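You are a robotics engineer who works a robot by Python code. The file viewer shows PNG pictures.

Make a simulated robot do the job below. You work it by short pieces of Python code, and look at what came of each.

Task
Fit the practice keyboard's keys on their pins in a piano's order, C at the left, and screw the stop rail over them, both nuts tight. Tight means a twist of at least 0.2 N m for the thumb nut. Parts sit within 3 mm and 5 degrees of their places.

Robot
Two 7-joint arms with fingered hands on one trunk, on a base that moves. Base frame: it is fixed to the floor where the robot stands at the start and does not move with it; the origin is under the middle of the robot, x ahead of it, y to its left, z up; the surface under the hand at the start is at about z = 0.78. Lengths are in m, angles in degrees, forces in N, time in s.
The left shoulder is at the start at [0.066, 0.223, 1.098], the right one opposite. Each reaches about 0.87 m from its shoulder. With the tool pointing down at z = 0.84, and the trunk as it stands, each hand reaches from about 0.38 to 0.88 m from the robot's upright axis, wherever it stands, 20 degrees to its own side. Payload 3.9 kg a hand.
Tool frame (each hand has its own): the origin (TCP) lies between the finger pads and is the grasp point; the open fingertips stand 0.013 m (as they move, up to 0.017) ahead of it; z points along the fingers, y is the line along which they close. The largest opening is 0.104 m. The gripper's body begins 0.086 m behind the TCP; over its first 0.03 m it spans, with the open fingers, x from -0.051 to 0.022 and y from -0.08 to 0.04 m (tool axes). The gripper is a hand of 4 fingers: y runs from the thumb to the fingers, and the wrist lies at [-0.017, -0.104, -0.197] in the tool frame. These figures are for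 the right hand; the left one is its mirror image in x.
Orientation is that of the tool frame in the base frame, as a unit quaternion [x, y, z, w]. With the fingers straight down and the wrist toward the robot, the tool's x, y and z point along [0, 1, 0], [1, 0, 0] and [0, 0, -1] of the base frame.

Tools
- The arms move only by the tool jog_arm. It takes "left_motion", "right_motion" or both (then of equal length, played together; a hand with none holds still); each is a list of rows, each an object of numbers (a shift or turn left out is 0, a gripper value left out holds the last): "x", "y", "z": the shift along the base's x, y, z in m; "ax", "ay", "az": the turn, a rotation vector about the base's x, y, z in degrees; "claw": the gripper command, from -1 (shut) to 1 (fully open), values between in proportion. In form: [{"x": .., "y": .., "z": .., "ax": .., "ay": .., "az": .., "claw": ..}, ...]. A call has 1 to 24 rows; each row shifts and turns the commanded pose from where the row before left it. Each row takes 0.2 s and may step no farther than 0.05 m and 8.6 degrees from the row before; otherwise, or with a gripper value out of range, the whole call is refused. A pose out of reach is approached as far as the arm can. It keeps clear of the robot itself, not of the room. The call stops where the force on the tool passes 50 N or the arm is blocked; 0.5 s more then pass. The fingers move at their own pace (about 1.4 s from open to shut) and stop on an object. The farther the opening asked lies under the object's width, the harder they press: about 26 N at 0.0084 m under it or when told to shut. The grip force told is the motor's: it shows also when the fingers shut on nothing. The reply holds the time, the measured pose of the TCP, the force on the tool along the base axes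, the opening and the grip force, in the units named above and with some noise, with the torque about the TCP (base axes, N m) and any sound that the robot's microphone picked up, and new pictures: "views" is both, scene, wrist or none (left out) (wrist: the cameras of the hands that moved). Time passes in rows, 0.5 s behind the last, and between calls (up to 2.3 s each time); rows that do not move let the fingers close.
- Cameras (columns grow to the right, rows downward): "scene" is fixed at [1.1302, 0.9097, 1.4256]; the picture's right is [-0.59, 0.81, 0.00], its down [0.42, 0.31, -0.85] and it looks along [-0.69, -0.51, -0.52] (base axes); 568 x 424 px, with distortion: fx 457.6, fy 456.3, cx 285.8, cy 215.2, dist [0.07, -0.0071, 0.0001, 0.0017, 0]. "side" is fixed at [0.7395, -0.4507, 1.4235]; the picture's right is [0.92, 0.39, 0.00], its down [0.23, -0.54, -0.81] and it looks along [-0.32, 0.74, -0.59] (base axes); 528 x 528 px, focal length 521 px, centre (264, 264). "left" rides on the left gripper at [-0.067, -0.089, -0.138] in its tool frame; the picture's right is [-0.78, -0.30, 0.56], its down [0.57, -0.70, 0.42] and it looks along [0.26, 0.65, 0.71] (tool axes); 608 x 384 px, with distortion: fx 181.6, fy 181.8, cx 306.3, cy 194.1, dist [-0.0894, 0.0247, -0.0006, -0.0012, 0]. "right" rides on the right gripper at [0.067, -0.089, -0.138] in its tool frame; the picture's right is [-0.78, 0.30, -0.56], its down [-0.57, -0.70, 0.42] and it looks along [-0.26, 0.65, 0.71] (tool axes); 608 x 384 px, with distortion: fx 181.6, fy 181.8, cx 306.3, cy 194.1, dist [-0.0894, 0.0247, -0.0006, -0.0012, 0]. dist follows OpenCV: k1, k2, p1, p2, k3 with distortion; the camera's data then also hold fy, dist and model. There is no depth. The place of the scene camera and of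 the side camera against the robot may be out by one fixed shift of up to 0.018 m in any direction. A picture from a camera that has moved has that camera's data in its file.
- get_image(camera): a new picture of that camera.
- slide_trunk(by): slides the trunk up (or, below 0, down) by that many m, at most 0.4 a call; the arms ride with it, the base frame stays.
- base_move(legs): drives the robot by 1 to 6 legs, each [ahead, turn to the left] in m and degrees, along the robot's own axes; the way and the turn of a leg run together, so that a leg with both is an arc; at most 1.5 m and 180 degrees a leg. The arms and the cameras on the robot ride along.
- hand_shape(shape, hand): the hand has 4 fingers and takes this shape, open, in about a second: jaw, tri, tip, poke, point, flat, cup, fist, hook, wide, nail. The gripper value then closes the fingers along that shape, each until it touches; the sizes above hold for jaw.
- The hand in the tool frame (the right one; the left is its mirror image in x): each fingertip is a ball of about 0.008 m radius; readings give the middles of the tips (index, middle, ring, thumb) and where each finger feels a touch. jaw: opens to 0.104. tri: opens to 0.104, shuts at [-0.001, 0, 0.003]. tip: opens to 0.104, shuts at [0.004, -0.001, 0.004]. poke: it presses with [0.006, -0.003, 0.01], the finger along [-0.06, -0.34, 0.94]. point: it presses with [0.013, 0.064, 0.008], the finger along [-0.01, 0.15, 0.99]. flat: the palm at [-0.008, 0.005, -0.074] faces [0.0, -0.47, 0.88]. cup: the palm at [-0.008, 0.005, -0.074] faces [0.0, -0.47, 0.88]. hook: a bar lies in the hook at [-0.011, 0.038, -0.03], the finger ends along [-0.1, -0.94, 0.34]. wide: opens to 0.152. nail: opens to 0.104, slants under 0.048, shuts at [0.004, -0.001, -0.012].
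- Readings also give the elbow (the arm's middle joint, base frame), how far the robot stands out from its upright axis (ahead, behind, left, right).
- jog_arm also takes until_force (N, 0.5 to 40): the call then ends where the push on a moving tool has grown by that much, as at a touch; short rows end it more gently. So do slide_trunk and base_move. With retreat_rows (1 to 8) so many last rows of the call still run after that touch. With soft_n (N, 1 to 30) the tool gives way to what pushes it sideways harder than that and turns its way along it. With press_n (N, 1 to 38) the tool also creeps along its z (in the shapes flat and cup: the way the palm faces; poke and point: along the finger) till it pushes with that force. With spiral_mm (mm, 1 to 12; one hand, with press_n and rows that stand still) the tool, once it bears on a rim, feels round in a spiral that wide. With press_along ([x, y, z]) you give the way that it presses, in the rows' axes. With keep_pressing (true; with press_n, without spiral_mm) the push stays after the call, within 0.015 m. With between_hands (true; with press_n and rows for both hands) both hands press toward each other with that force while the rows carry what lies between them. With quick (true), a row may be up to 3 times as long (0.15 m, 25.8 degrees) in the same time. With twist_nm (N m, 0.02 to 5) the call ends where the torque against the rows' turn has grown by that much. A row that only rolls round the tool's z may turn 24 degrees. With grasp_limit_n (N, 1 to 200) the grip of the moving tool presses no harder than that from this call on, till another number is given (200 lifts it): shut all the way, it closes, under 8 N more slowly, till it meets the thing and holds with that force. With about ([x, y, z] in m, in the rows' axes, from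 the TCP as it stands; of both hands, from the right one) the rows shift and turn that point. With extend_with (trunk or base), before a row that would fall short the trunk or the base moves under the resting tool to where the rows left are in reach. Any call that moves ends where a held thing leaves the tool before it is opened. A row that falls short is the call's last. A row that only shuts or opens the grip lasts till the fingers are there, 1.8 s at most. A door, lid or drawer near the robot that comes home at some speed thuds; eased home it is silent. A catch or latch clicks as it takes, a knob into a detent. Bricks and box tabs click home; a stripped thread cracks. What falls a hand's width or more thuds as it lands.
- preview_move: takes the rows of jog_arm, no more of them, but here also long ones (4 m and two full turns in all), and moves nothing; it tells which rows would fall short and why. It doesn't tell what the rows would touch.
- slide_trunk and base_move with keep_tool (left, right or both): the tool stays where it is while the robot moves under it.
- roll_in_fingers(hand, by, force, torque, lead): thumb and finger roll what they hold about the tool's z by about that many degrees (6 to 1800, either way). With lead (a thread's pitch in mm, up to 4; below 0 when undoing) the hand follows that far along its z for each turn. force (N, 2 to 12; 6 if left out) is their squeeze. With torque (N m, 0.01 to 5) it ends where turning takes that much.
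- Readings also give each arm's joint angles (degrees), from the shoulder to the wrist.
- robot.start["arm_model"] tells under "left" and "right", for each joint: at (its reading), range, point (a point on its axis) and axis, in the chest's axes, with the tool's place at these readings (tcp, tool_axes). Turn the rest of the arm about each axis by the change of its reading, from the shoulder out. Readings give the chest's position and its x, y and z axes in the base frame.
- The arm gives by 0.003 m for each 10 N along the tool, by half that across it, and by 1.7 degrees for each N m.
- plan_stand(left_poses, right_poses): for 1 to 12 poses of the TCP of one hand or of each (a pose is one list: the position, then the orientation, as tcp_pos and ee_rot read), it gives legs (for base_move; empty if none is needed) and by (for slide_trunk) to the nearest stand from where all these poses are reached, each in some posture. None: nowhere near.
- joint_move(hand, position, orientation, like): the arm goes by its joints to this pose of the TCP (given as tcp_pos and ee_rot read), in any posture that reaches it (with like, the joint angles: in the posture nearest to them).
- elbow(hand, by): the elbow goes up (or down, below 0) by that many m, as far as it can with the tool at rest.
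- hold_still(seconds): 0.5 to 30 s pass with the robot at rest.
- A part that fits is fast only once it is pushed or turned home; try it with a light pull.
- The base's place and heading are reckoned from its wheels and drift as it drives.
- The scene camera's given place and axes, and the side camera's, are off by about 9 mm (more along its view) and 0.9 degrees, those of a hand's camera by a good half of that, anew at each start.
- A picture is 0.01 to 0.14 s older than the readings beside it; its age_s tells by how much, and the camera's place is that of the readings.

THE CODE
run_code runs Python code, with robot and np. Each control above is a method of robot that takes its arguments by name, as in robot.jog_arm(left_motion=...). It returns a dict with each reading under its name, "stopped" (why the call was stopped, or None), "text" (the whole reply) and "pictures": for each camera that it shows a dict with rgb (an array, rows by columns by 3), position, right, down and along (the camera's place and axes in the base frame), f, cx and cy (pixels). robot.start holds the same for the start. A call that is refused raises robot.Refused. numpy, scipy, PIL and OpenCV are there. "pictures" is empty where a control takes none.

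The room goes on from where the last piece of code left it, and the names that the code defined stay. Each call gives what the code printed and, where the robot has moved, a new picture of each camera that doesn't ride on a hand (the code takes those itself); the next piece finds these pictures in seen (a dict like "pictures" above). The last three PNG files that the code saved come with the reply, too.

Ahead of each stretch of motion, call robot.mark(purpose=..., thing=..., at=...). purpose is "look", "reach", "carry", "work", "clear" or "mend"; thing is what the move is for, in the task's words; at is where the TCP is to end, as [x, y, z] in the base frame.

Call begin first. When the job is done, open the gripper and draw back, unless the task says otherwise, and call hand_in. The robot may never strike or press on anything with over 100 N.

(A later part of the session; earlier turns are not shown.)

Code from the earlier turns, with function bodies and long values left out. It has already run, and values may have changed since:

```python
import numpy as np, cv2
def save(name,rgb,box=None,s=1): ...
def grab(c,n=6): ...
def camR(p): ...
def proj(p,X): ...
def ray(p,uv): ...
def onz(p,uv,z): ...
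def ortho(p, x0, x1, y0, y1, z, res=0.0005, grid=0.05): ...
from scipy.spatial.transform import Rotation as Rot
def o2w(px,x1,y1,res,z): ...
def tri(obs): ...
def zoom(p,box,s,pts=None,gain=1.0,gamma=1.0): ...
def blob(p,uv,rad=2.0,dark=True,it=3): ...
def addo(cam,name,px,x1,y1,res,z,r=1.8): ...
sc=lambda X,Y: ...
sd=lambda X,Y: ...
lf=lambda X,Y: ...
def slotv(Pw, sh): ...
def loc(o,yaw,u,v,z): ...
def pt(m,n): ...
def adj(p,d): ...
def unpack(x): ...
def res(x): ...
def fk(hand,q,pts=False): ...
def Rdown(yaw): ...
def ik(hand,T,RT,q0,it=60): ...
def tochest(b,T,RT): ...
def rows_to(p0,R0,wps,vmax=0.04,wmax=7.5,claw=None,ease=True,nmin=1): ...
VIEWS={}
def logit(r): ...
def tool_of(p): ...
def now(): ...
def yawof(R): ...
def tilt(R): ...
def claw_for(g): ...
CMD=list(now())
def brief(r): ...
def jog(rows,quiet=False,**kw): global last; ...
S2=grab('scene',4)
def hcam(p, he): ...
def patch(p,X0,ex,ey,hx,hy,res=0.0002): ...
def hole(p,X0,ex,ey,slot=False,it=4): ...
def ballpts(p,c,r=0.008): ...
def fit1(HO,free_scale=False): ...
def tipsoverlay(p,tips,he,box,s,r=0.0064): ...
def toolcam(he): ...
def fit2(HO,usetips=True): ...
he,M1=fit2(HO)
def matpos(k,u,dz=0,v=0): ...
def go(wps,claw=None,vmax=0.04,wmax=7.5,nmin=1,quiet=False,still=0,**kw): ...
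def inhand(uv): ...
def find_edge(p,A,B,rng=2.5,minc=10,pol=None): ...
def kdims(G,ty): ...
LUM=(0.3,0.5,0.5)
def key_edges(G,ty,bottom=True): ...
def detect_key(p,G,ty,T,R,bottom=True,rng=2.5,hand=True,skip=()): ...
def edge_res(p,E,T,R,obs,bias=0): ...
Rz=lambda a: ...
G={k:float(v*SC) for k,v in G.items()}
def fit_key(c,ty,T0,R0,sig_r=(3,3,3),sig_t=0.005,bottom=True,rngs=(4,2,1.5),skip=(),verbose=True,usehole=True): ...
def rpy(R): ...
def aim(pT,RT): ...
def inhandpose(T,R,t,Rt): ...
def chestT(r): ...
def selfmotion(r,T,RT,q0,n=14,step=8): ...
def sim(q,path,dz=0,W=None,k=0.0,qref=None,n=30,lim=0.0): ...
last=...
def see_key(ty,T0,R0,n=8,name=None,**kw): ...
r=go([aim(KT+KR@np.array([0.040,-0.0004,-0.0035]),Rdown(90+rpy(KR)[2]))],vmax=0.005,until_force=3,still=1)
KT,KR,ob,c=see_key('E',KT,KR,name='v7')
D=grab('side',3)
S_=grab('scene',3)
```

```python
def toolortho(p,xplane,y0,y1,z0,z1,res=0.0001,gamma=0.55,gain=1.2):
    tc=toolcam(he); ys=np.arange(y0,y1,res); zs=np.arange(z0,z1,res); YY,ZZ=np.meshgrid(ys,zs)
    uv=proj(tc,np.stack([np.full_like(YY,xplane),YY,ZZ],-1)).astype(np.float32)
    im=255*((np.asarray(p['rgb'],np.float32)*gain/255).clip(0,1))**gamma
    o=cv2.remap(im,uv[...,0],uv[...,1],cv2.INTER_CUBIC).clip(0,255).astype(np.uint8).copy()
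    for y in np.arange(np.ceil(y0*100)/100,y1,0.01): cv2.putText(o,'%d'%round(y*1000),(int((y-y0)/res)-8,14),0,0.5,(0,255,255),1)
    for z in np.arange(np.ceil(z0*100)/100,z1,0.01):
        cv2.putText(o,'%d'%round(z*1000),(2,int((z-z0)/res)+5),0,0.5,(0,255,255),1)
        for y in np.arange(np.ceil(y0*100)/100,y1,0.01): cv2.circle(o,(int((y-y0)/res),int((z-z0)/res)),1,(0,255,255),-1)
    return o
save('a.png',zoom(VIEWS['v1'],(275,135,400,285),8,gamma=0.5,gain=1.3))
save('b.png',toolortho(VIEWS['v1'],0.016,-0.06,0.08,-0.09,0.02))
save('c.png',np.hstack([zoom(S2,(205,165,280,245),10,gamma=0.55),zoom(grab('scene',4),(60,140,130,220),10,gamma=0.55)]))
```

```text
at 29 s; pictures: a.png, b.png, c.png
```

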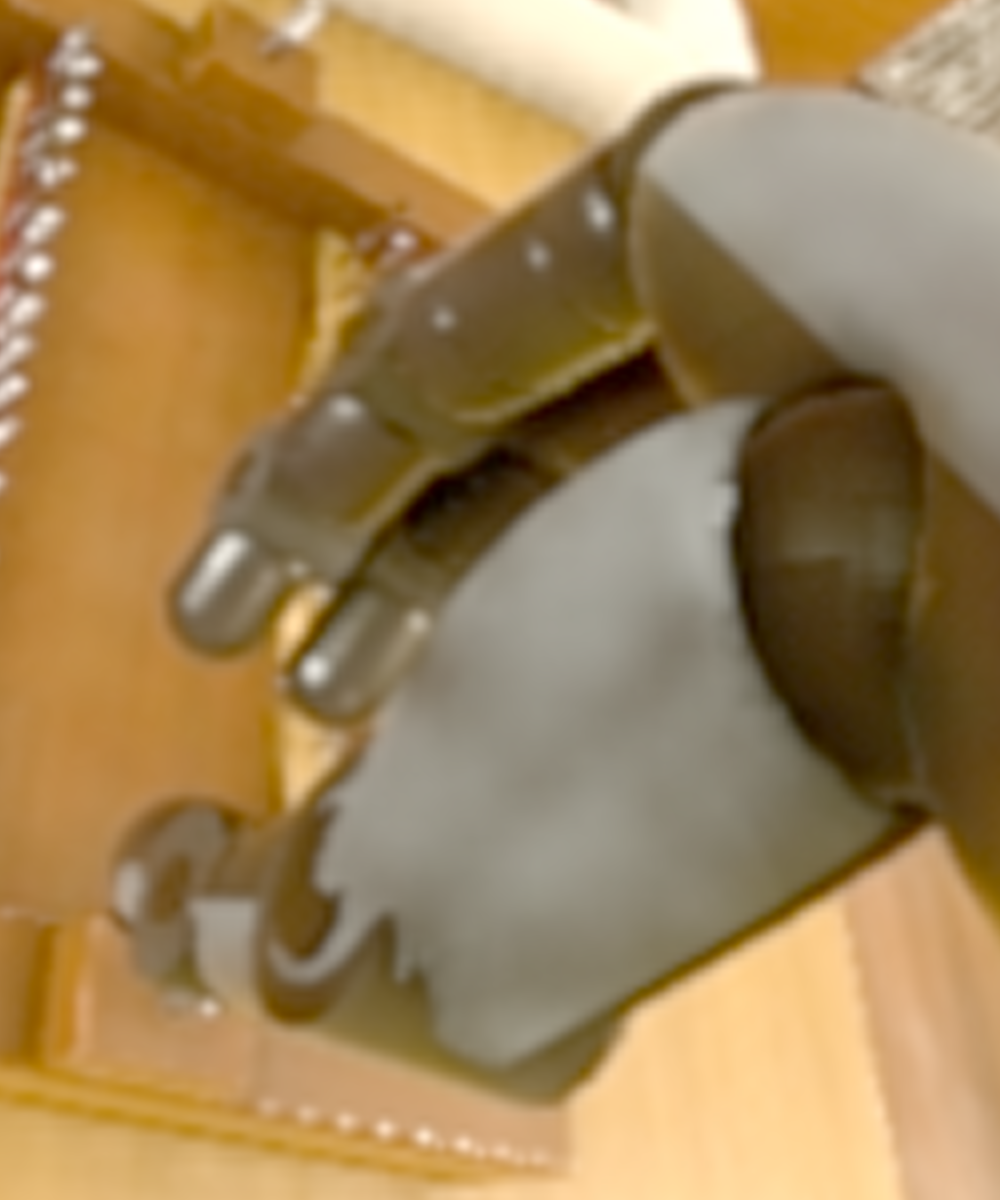

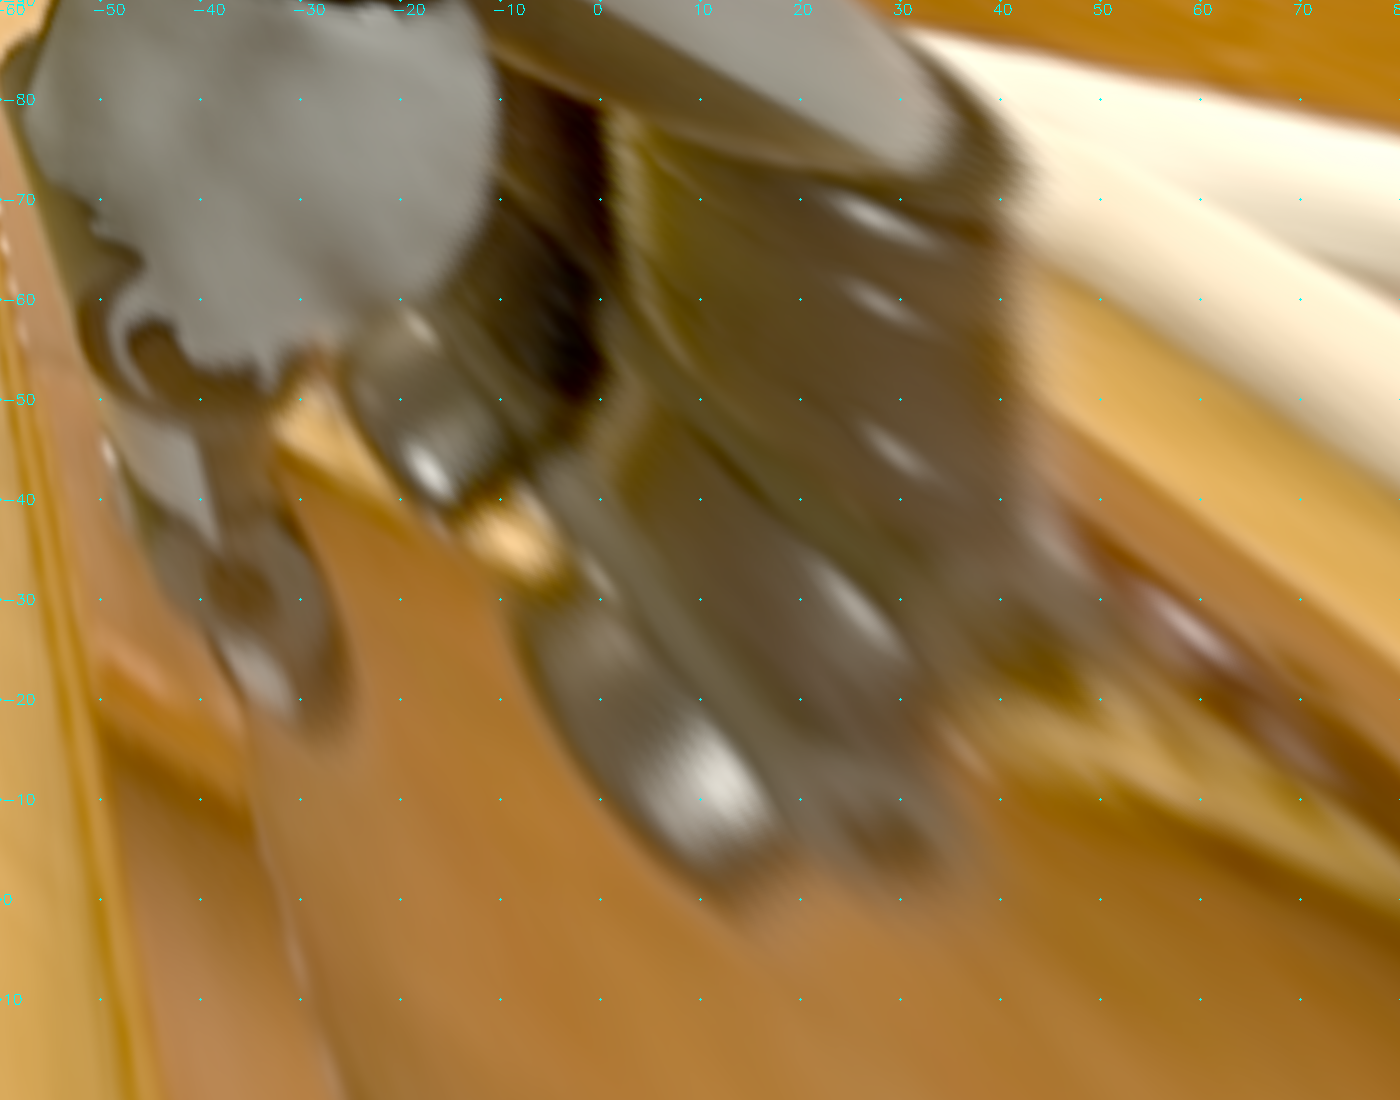

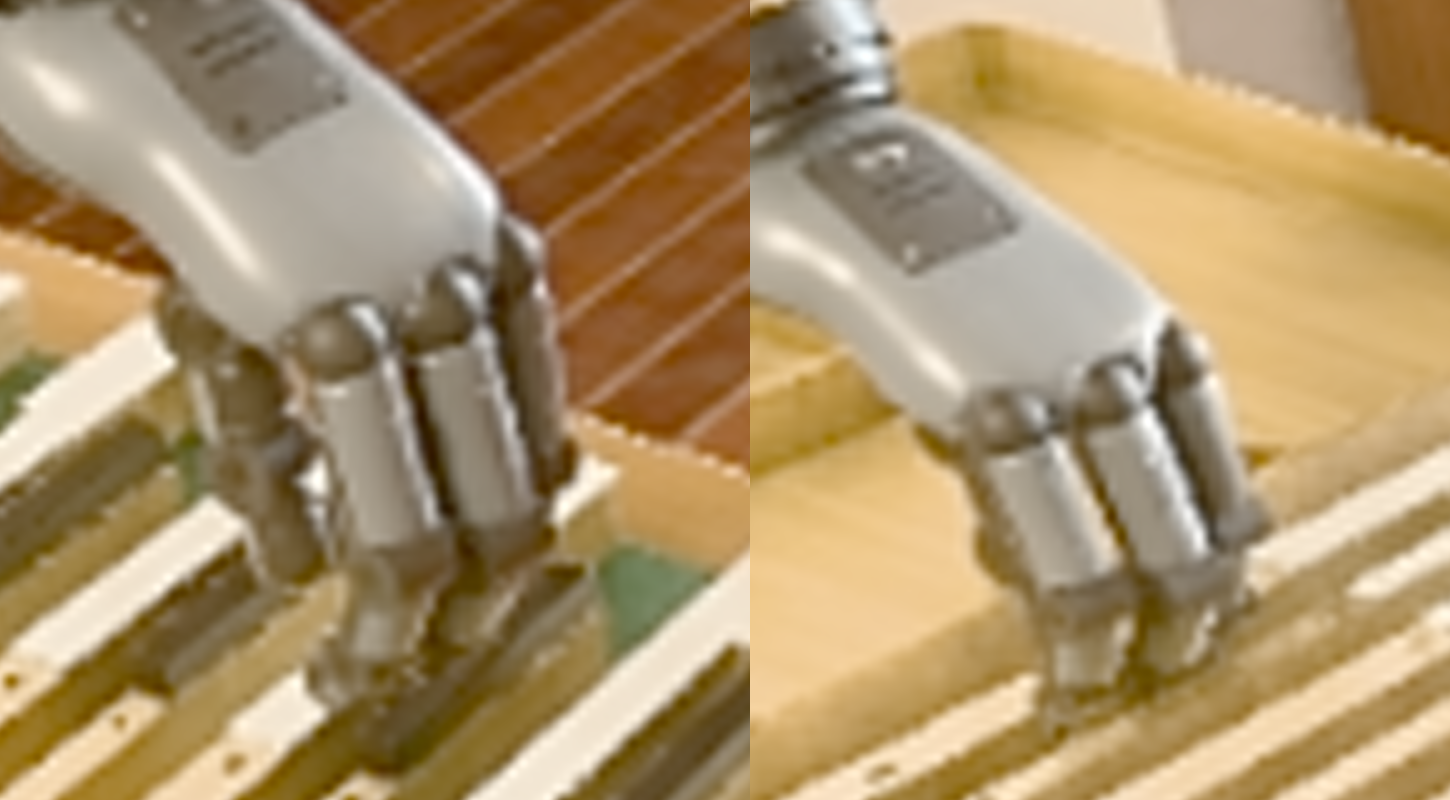

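```python
PITCH=6.0
RREL=Rot.from_euler('y',PITCH,degrees=True).as_matrix()@np.diag([-1,1,-1.])
def inhandpose(T,R,t,Rt):
    Rk=Rt@RREL.T
    return Rk.T@(T-t),Rk.T@R
MYAW=np.radians(5.22)
def matpos(k,u,dz=0,v=0): return loc((0.4693,0.4292),MYAW,u,-k*0.03200+v,0.8143+dz)
print(matpos(16,0),matpos(0,0))
CMD[:]=list(now())
robot.mark(purpose='mend',thing='key D (first on the mat; thumb in the gap, fingers on the free side)',at=[float(v) for v in matpos(0,0.04,0.0)])
Rg=Rz(MYAW)@RREL
p0=CMD[0]
r=go([(p0+[0,0.002,0.025],CMD[1]),(matpos(14,0.045,0.05),Rdown(95.2)),(matpos(2,0.04,0.05),Rg),(matpos(0,0.04,0.03,0.001),Rg),(matpos(0,0.04,0.019,0.001),Rg)],claw=None,vmax=0.04,still=0) if False else None
rows=rows_to(CMD[0],CMD[1],[(p0+[0,0.002,0.025],CMD[1]),(matpos(14,0.045,0.05),Rdown(95.2)),(matpos(2,0.04,0.05),Rg),(matpos(0,0.04,0.03,0.001),Rg),(matpos(0,0.04,0.021,0.001),Rg)],vmax=0.038)
rows[2]['claw']=claw_for(0.012); rows+=[dict(x=0.0)]*2
print(len(rows),np.cumsum([[w.get(k,0) for k in 'xyz'] for w in rows],0)[[0,1,2,-6,-5,-4,-3]].round(3)+p0)
r=jog(rows)
KT,KR,ob,c=see_key('D',matpos(0,0),Rz(MYAW),name='v8')
save('a.png',zoom(c,(40,20,440,320),3.6,[o[2] for o in ob]))
```

```text
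[ 0.51588186 -0.08067658  0.8143    ] [0.4693 0.4292 0.8143]
17 [[ 5.57725670e-01 -7.48524801e-02  8.44421151e-01]
 [ 5.56725670e-01 -4.48524801e-02  8.60421151e-01]
 [ 5.53725670e-01 -8.52480075e-04  8.64421151e-01]
 [ 5.15725670e-01  3.58147520e-01  8.64421151e-01]
 [ 5.11725670e-01  4.03147520e-01  8.60421151e-01]
 [ 5.08725670e-01  4.32147520e-01  8.47421151e-01]
 [ 5.08725670e-01  4.34147520e-01  8.35421151e-01]]
t 32.3 tcp [0.5063 0.4363 0.8367] yaw 95.25 tilt [-0.45  6.23] | cmd-meas [ 2.7 -2.4 -1.4] F [0.5, 0.1, -0.7] T [-0.02, 0.01, -0.01] gap 0.0123 grip 0.1 stop None
   right_mean force: [-0.01, 0.24, -0.13]
   right_fingertips: [[0.008, 0.0133, 0.0052], [-0.0112, 0.0138, 0.004], [-0.0306, 0.0137, 0.0], [-0.0004, -0.015, 0.0032]]
   right_joint angles: [76.5, 90.6, -69.6, 109.7, 125.0, -56.8, -28.0]
   right joints allow a turn about the tool's z of: [210.0, -150.0]
  fit n 58 med 0.08 sd mm [0.13 0.08 0.13] deg [0.2  0.07 0.04] {'woodL': (5, -0.24), 'tailL': (9, -0.04), 'headL': (5, -0.15), 'woodR': (6, 0.05), 'tailR': (9, 0.14), 'headR': (5, -0.09), 'rear': (1, -0.02), 'front': (2, 0.04), 'plate': (1, 0.01), 'bot': (11, 0.02), 'both': (4, 0.05)} [array([-0.07, -0.19])]
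  key [0.4679 0.4303 0.8145] rpy [ 0.15 -0.01  5.18] in hand [-38.7   -2.47 -22.43] [ 0.03 -0.25 -0.08]
at 32 s; pictures: scene, side, a.png
```

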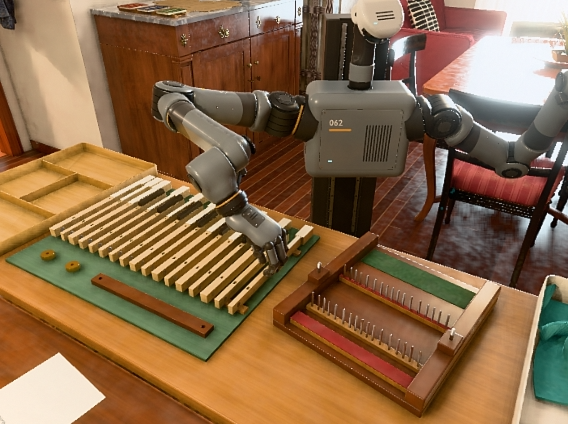

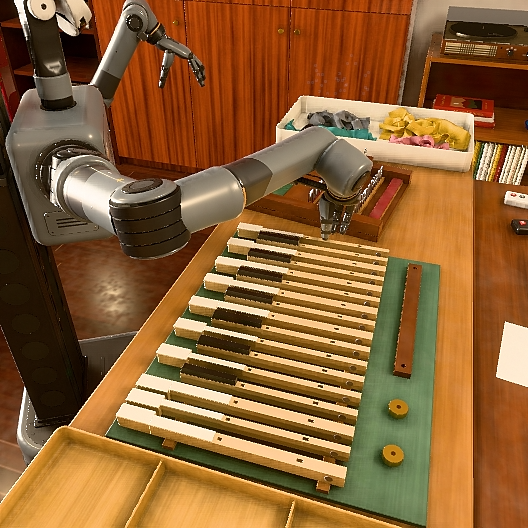

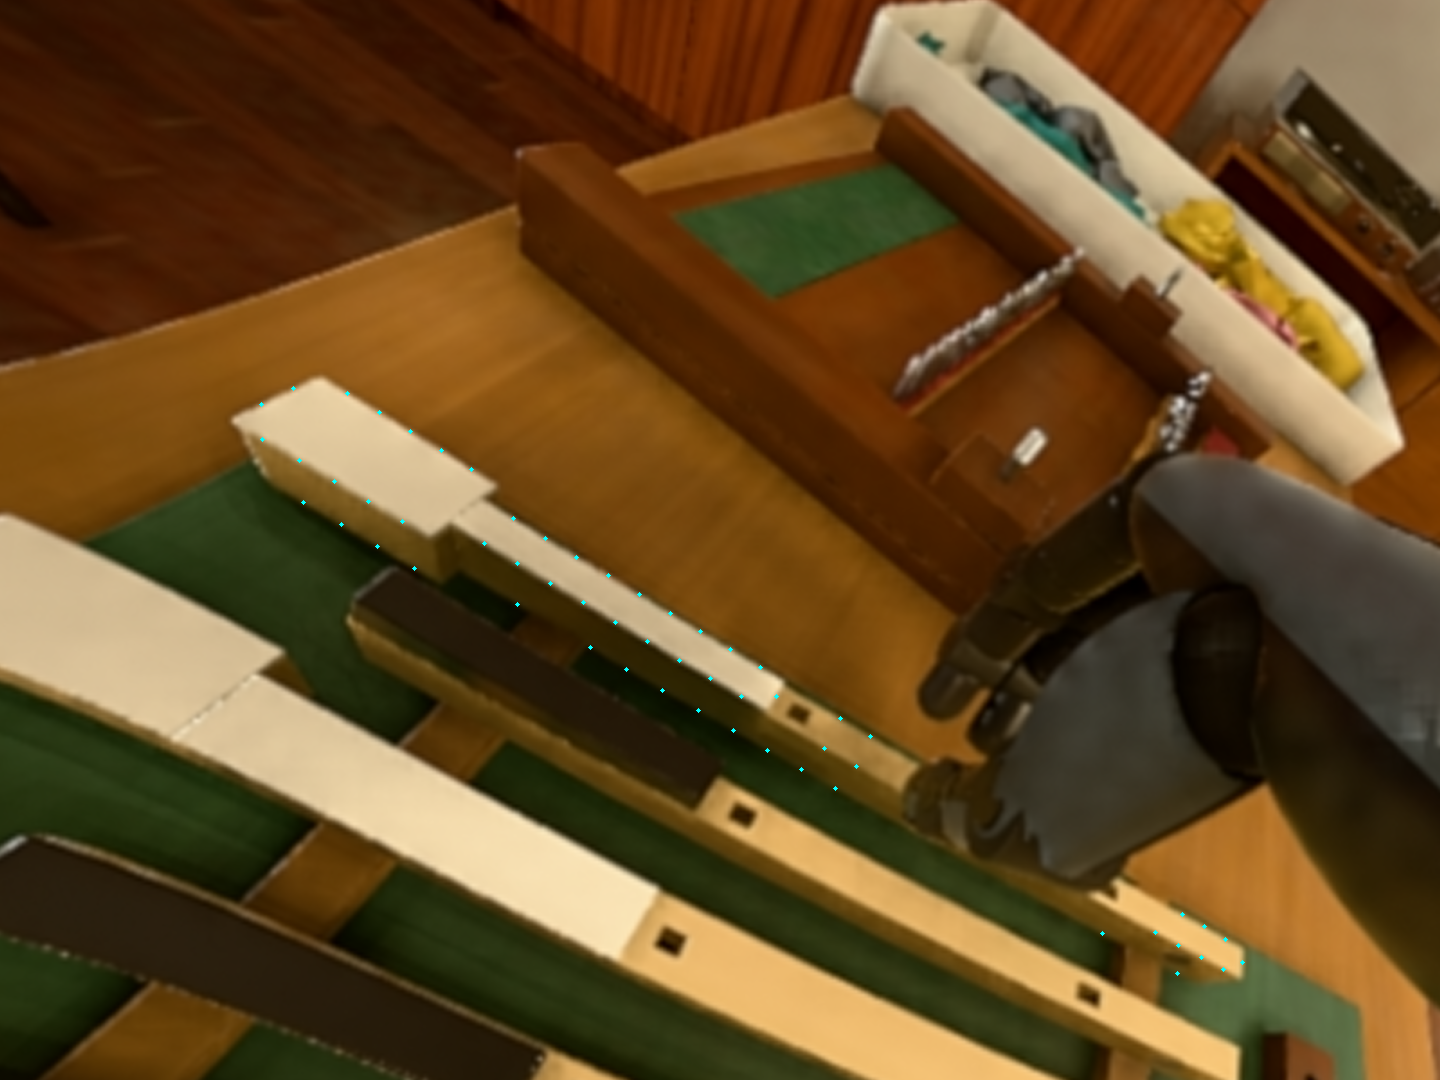

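```python
robot.mark(purpose='reach',thing='key D (first on the mat)',at=[float(v) for v in KT+KR@np.array([0.04,0.0008,-0.0005])])
KRf=Rz(np.radians(rpy(KR)[2]))
r=go([aim(KT+KRf@np.array([0.040,0.00085,0.012]),KRf@RREL),aim(KT+KRf@np.array([0.040,0.00085,-0.0005]),KRf@RREL)],vmax=0.005,until_force=3,still=1)
KT,KR,ob,c=see_key('D',KT,KR,name='v9')
save('a.png',zoom(c,(40,60,440,340),3.6,[o[2] for o in ob]))
```

```text
t 33.9 tcp [0.5096 0.4332 0.8137] yaw 95.10 tilt [-0.76  5.96] | cmd-meas [ 0.8 -0.9 -1.2] F [-0.3, -0.5, -0.6] T [0.02, 0.01, 0.01] gap 0.0123 grip 0.0 stop None
   right_fingertips: [[0.008, 0.0133, 0.0052], [-0.0112, 0.0138, 0.004], [-0.0306, 0.0137, 0.0], [-0.0004, -0.015, 0.0032]]
   right_joint angles: [74.2, 90.2, -70.5, 110.1, 123.4, -54.4, -28.8]
   right joints allow a turn about the tool's z of: [180.0, -150.0]
  fit n 50 med 0.07 sd mm [0.12 0.68 1.13] deg [0.38 0.45 0.25] {'woodL': (1, -0.14), 'tailL': (9, -0.0), 'headL': (5, -0.11), 'woodR': (3, -0.06), 'tailR': (9, 0.13), 'headR': (5, -0.52), 'front': (2, 0.02), 'plate': (1, -0.03), 'bot': (11, -0.01), 'both': (4, 0.09)} [array([ 0.03, -0.21])]
  key [0.4686 0.4308 0.8139] rpy [-0.35  0.31  5.54] in hand [-41.12   1.24   0.19] [-0.12  0.3   0.44]
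at 34 s; pictures: scene, side, a.png
```

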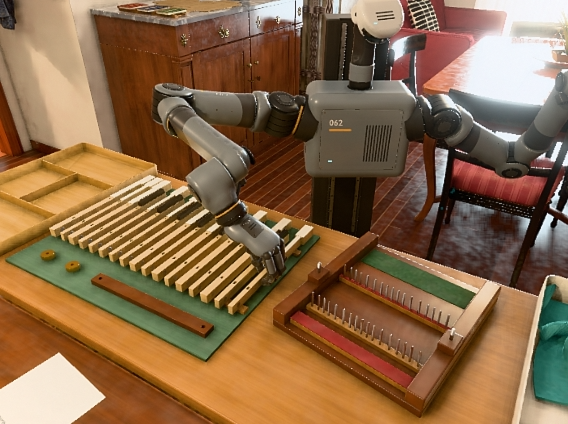

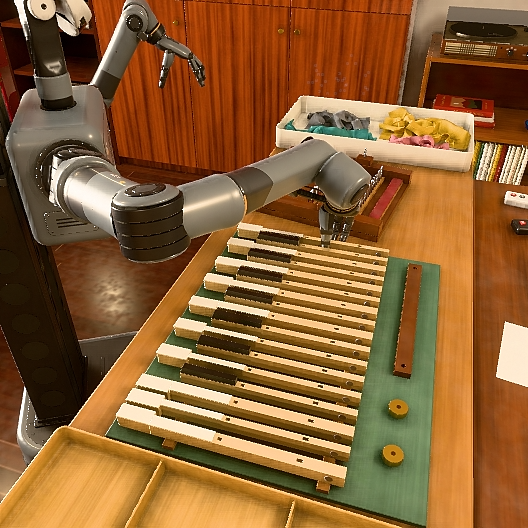

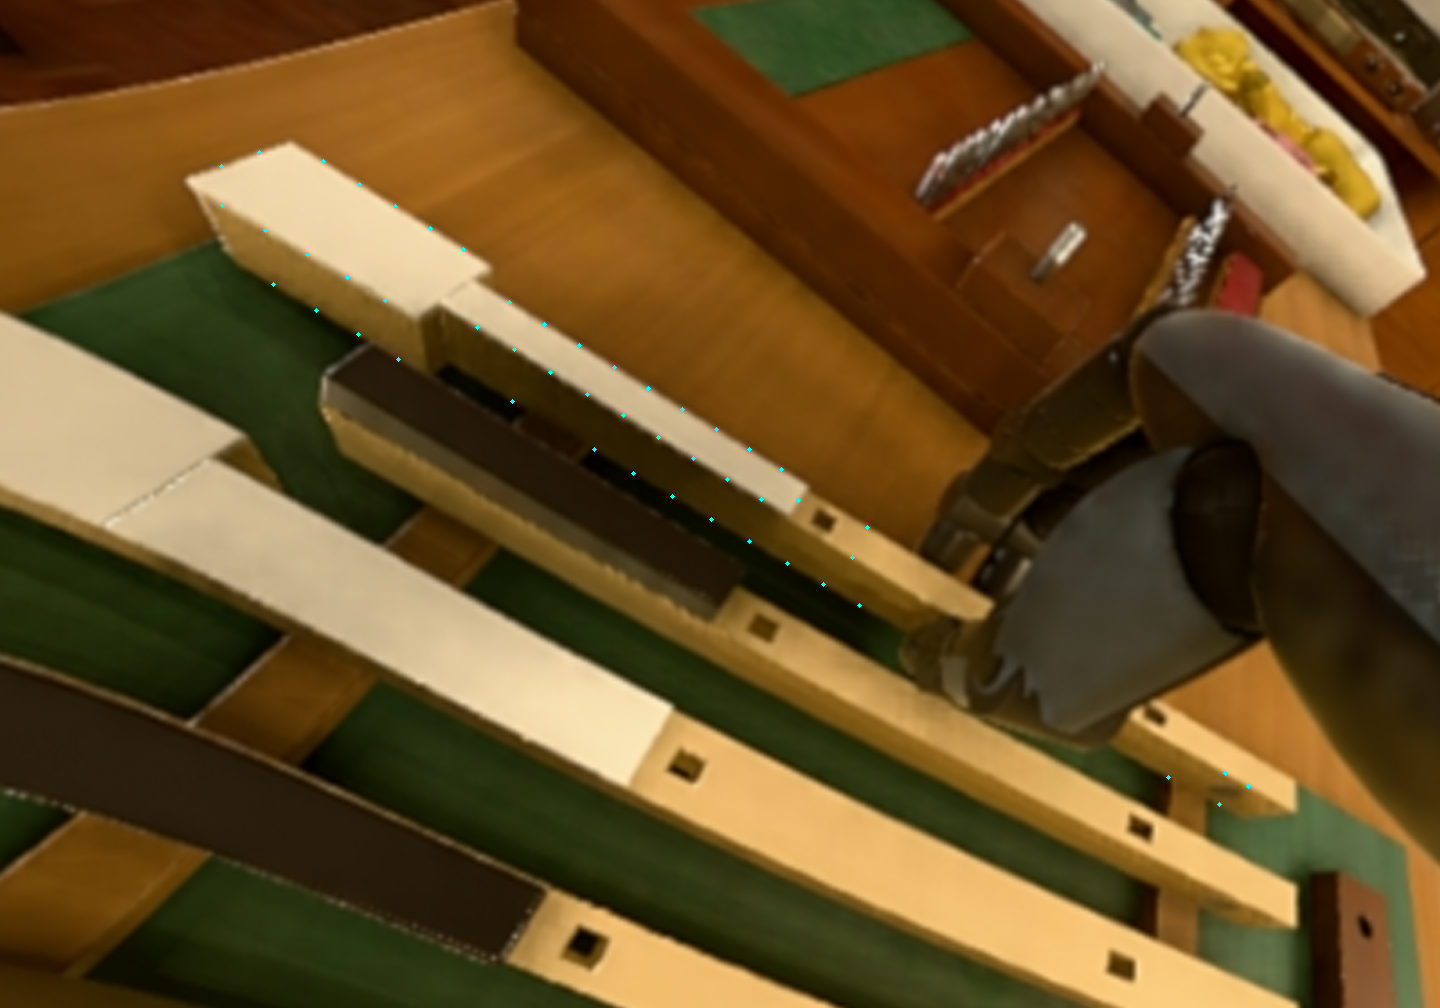

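```python
HANDPOLY=np.array([(608,384),(497,384),(440,306),(389,239),(349,269),(335,267),(312,261),(291,253),(288,240),(292,230),(300,226),(293,214),(300,195),(315,172),(350,150),(362,143),(420,155),(480,180),(608,165)],np.float32)
def inhand(uv): return cv2.pointPolygonTest(HANDPOLY,(float(uv[0]),float(uv[1])),True)>-2.5
KT,KR,ob,c=see_key('D',KT,KR,name='v9')
robot.mark(purpose='reach',thing='key D (close the fingers)',at=[float(v) for v in now()[0]])
r=jog([dict(claw=-1),dict(x=0.0)],grasp_limit_n=15)
KT,KR,ob,c=see_key('D',KT,KR,name='v10')
save('a.png',zoom(c,(40,60,440,340),3.6,[o[2] for o in ob]))
```

```text
fit n 60 med 0.06 sd mm [0.13 0.08 0.11] deg [0.2  0.06 0.04] {'woodL': (5, -0.31), 'tailL': (9, -0.01), 'headL': (5, -0.11), 'woodR': (7, 0.01), 'tailR': (9, 0.2), 'headR': (5, -0.42), 'rear': (1, -0.03), 'front': (2, 0.03), 'plate': (1, -0.04), 'bot': (12, 0.0), 'both': (4, 0.06)} [array([ 0.08, -0.16])]
  key [0.4686 0.4302 0.8149] rpy [-0.06 -0.08  5.31] in hand [-41.12   0.62   1.17] [ 0.17 -0.08  0.22]
t 35.1 tcp [0.5095 0.4333 0.8136] yaw 95.09 tilt [-0.76  5.98] | cmd-meas [ 0.9 -1.  -1.1] F [0.2, 0.2, -0.1] T [0.0, 0.0, 0.0] gap 0.0065 grip 14.8 stop None
   right_mean force: [0.2, -0.07, 0.16]
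   right_fingertips: [[0.0072, 0.0102, 0.0035], [-0.0107, 0.0107, 0.0042], [-0.0302, 0.009, 0.0002], [-0.0005, -0.011, 0.0015]]
   right_touch: [[0.0076, 0.0061, 0.004], [-0.0102, 0.0047, 0.0038], [-0.0298, 0.0021, -0.0002], [-0.0001, -0.0044, 0.0028]]
   right_joint angles: [74.2, 90.2, -70.5, 110.1, 123.4, -54.4, -28.8]
   right joints allow a turn about the tool's z of: [180.0, -150.0]
  fit n 12 med 0.04 sd mm [0.13 0.83 1.38] deg [0.66 0.54 0.31] {'woodL': (1, -0.03), 'woodR': (2, 0.31), 'headR': (2, 0.44), 'front': (1, 0.0), 'plate': (1, 0.01), 'bot': (5, -0.01)} [array([-0.81,  0.92])]
  key [0.4683 0.4323 0.8158] rpy [ 2.66 -0.33  5.88] in hand [-41.11   2.61   2.26] [ 2.88 -0.36  0.79]
at 35 s; pictures: scene, side, a.png
```

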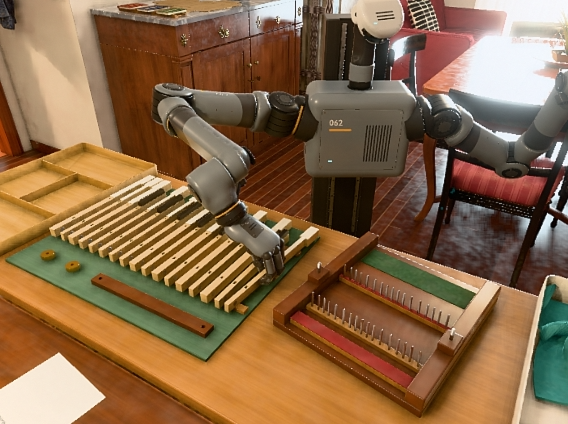

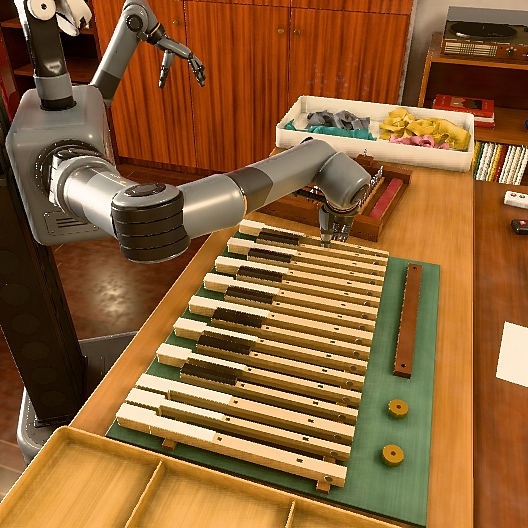

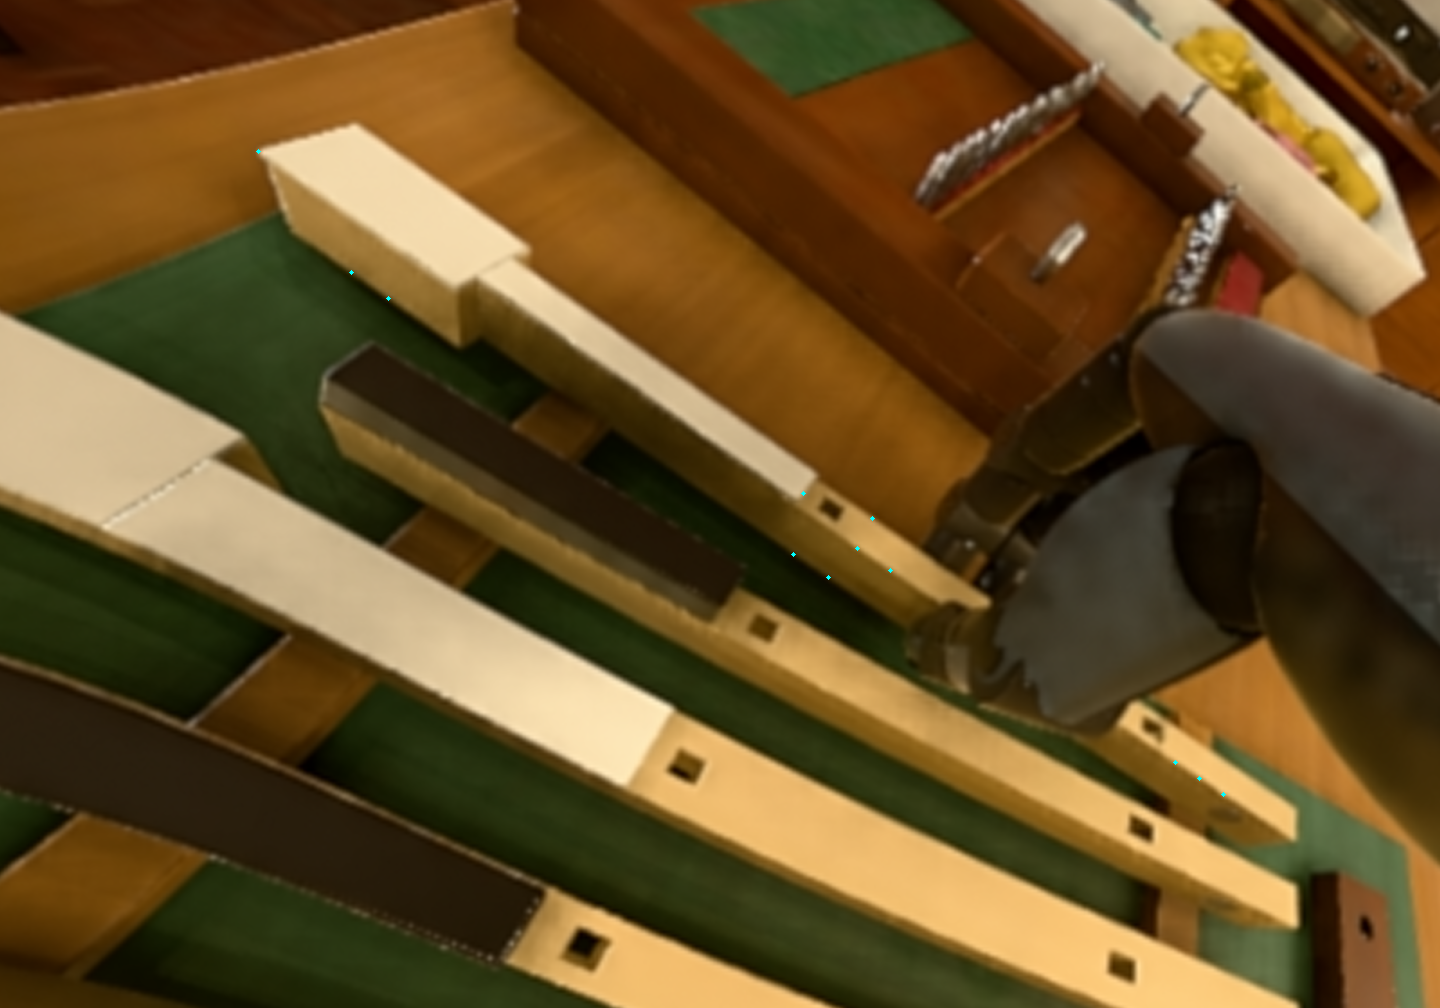

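```python
def coarse(c,ty,T0,R0,ug=0.04,yaws=np.arange(-8,8.01,0.25),dys=np.arange(-0.005,0.00501,0.0005)):
    E=[e for e in key_edges(G,ty,False) if e[3] is not None and e[0][:4] in('wood','tail','head')]
    mid=np.array([(e[1]+e[2])/2 for e in E]); inw=np.array([e[3] for e in E])
    keep=[not inhand(u) for u in proj(c,mid@R0.T+T0)]; mid=mid[keep]; inw=inw[keep]
    L=cv2.GaussianBlur(np.asarray(c['rgb'],np.float32)@np.array(LUM,np.float32),(0,0),0.7); best=(-1e9,)
    g=np.array([ug,0,0])
    for y in yaws:
        R=R0@Rz(np.radians(y))
        for dy in dys:
            T=T0+R0@(g+[0,dy,0])-R@g
            a=proj(c,(mid+inw*0.0015)@R.T+T).astype(np.float32); b=proj(c,(mid-inw*0.0015)@R.T+T).astype(np.float32)
            s=np.clip(cv2.remap(L,a[None,:,0],a[None,:,1],1)-cv2.remap(L,b[None,:,0],b[None,:,1],1),-50,110).sum()
            if s>best[0]: best=(s,T,R,y,dy)
    return best[1],best[2]
def see_key(ty,T0,R0,n=8,name=None,ug=None,**kw):
    p=grab('right',n); c=hcam(p,he)
    if ug is not None: T0,R0=coarse(c,ty,T0,R0,ug)
    T,R,ob=fit_key(c,ty,T0,R0,verbose=False,**kw)
    kw.pop('rngs',None); T,R,ob=fit_key(c,ty,T,R,rngs=(2.5,1.5),**kw); t,Rt=tool_of(p); a,b=inhandpose(T,R,t,Rt)
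    print('  key',T.round(4),'rpy',rpy(R).round(2),'in hand',(a*1000).round(2),rpy(b).round(2))
    if name: VIEWS[name]=p
    return T,R,ob,c
KT,KR,ob,c=see_key('D',matpos(0,0),Rz(MYAW),name='v10',ug=0.04)
t,Rt=now()
for q in last['right_touch']+last['right_fingertips']: print((KR.T@(t+Rt@np.array(q)-KT)*1000).round(1))
save('a.png',zoom(c,(40,60,440,340),3.6,[o[2] for o in ob]))
```

```text
fit n 61 med 0.07 sd mm [0.13 0.09 0.11] deg [0.21 0.06 0.04] {'woodL': (6, -0.22), 'tailL': (9, -0.0), 'headL': (5, -0.17), 'woodR': (7, 0.06), 'tailR': (9, 0.17), 'headR': (5, -0.37), 'rear': (1, -0.03), 'front': (2, 0.03), 'plate': (1, 0.03), 'bot': (12, 0.03), 'both': (4, 0.04)} [array([-0.1 , -0.17])]
  key [0.4683 0.4342 0.815 ] rpy [-1.99 -0.09  0.98] in hand [-40.99   4.56   1.42] [-1.76 -0.1  -4.11]
[32.8  4.  -4.5]
[50.6  4.  -6.2]
[70.6  2.7 -4.4]
[41.3 -5.9 -4.5]
[33.   8.1 -4. ]
[50.6 10.  -6.5]
[70.5  9.7 -4.6]
[ 42.3 -12.5  -3.4]
at 35 s; pictures: a.png
```

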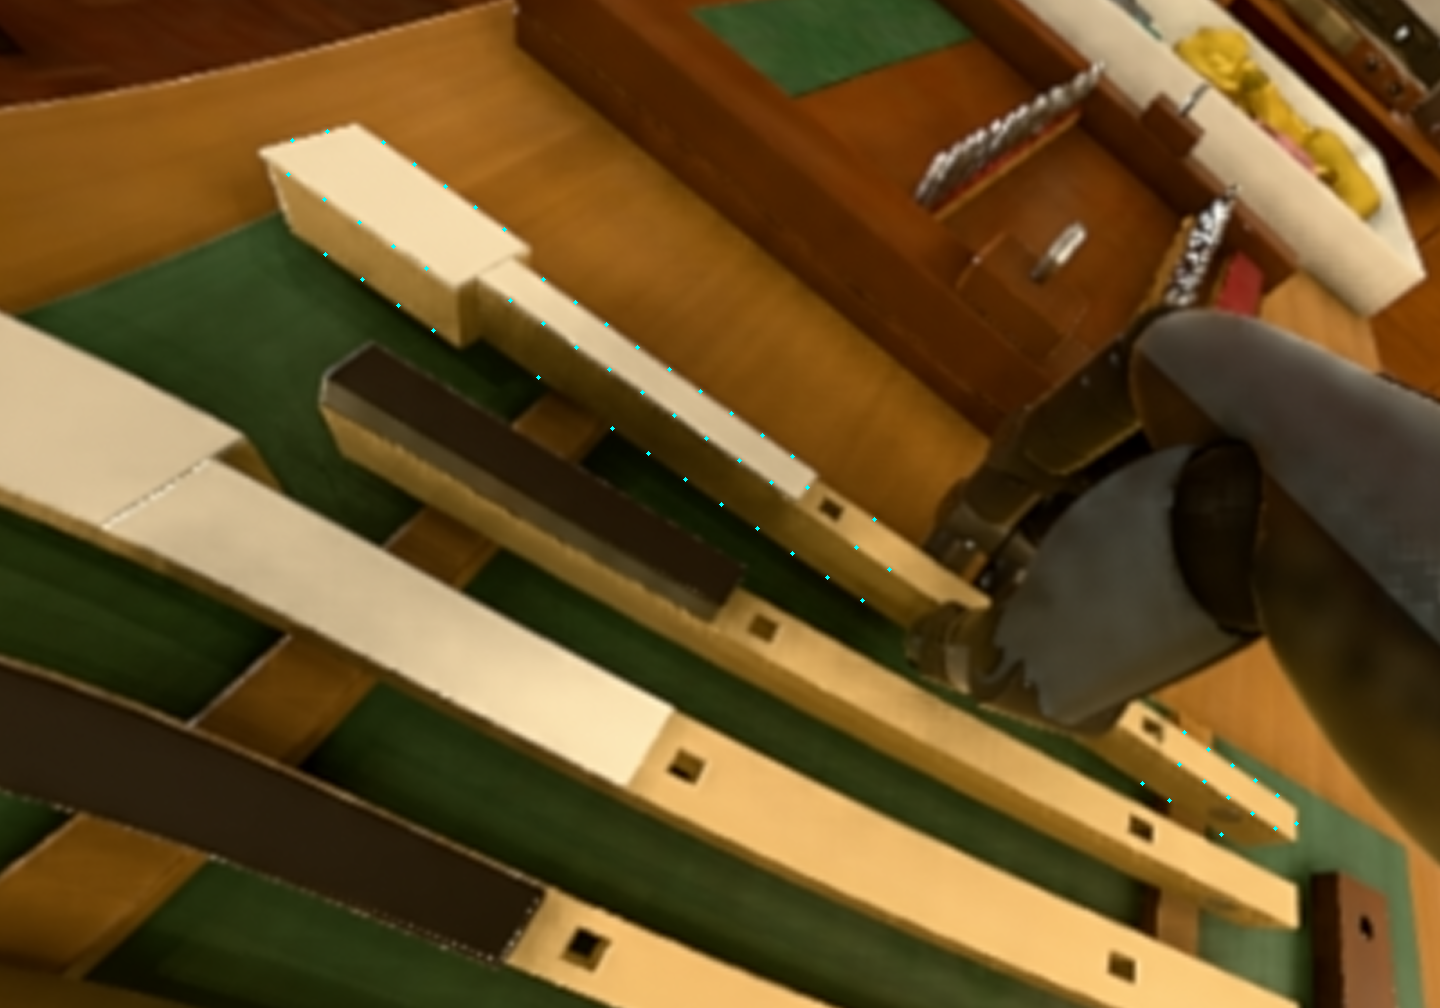

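```python
FP=np.array([0.4326,0.6798,np.radians(-4.26)])
FG=dict(uF=-0.155,uB=0.180,vo=0.149,vi=0.1213,zT=0.780,zB=0.792,zc=0.8205,g0=-0.136,g1=-0.086,zg=0.794,r0=-0.006,r1=0.006,zr=0.802,zf=0.804,b0=0.103,b1=0.117,zb=0.800,k0=0.145,k1=0.168,zk=0.804,l0=0.037,l1=0.077,zl=0.838,zp=0.836,vs=0.135,us=0.0565,zs=0.863,Pw=0.0235,sh=0.003)
def F2W(X,fp=None):
    fp=FP if fp is None else fp
    X=np.asarray(X,float); return X@Rz(fp[2]).T+np.array([fp[0],fp[1],0])
def boxlines(u0,u1,v0,v1,z0,z1):
    L=[]
    for z in (z0,z1):
        L+=[((u0,v0,z),(u1,v0,z)),((u0,v1,z),(u1,v1,z)),((u0,v0,z),(u0,v1,z)),((u1,v0,z),(u1,v1,z))]
    return L
def frame_wire(g):
    L=boxlines(g['uF'],g['uB'],g['vi'],g['vo'],g['zB'],g['zc'])+boxlines(g['uF'],g['uB'],-g['vi'],-g['vo'],g['zB'],g['zc'])+boxlines(g['uF'],g['uB'],-g['vo'],g['vo'],g['zT'],g['zT'])[:4]
    L+=[((g['uF'],-g['vi'],g['zB']),(g['uF'],g['vi'],g['zB']))]
    for a,b,z in [('g0','g1','zg'),('r0','r1','zf'),('b0','b1','zb'),('k0','k1','zk')]: L+=boxlines(g[a],g[b],-g['vi'],g['vi'],g[z],g[z])[:4]
    for s in (1,-1): L+=boxlines(g['l0'],g['l1'],s*g['vi'],s*g['vo'],g['zl'],g['zl'])[:4]
    P=[np.linspace(a,b,max(2,int(np.linalg.norm(np.subtract(a,b))/0.012))) for a,b in L]
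    P+=[np.array([(u,v,g['zp']) for v in slotv(g['Pw'],g['sh']) for u in (0,0.11)]),np.array([(g['us'],s*g['vs'],z) for s in(1,-1) for z in (g['zl'],g['zs'])])]
    return np.vstack(P)
c=hcam(VIEWS['v1'],he); save('a.png',zoom(c,(115,85,360,295),6,proj(c,F2W(frame_wire(FG))),gamma=0.7))
c=hcam(VIEWS['v8'],he); save('b.png',zoom(c,(175,35,410,205),6,proj(c,F2W(frame_wire(FG))),gamma=0.6))
```

```text
at 35 s; pictures: a.png, b.png
```

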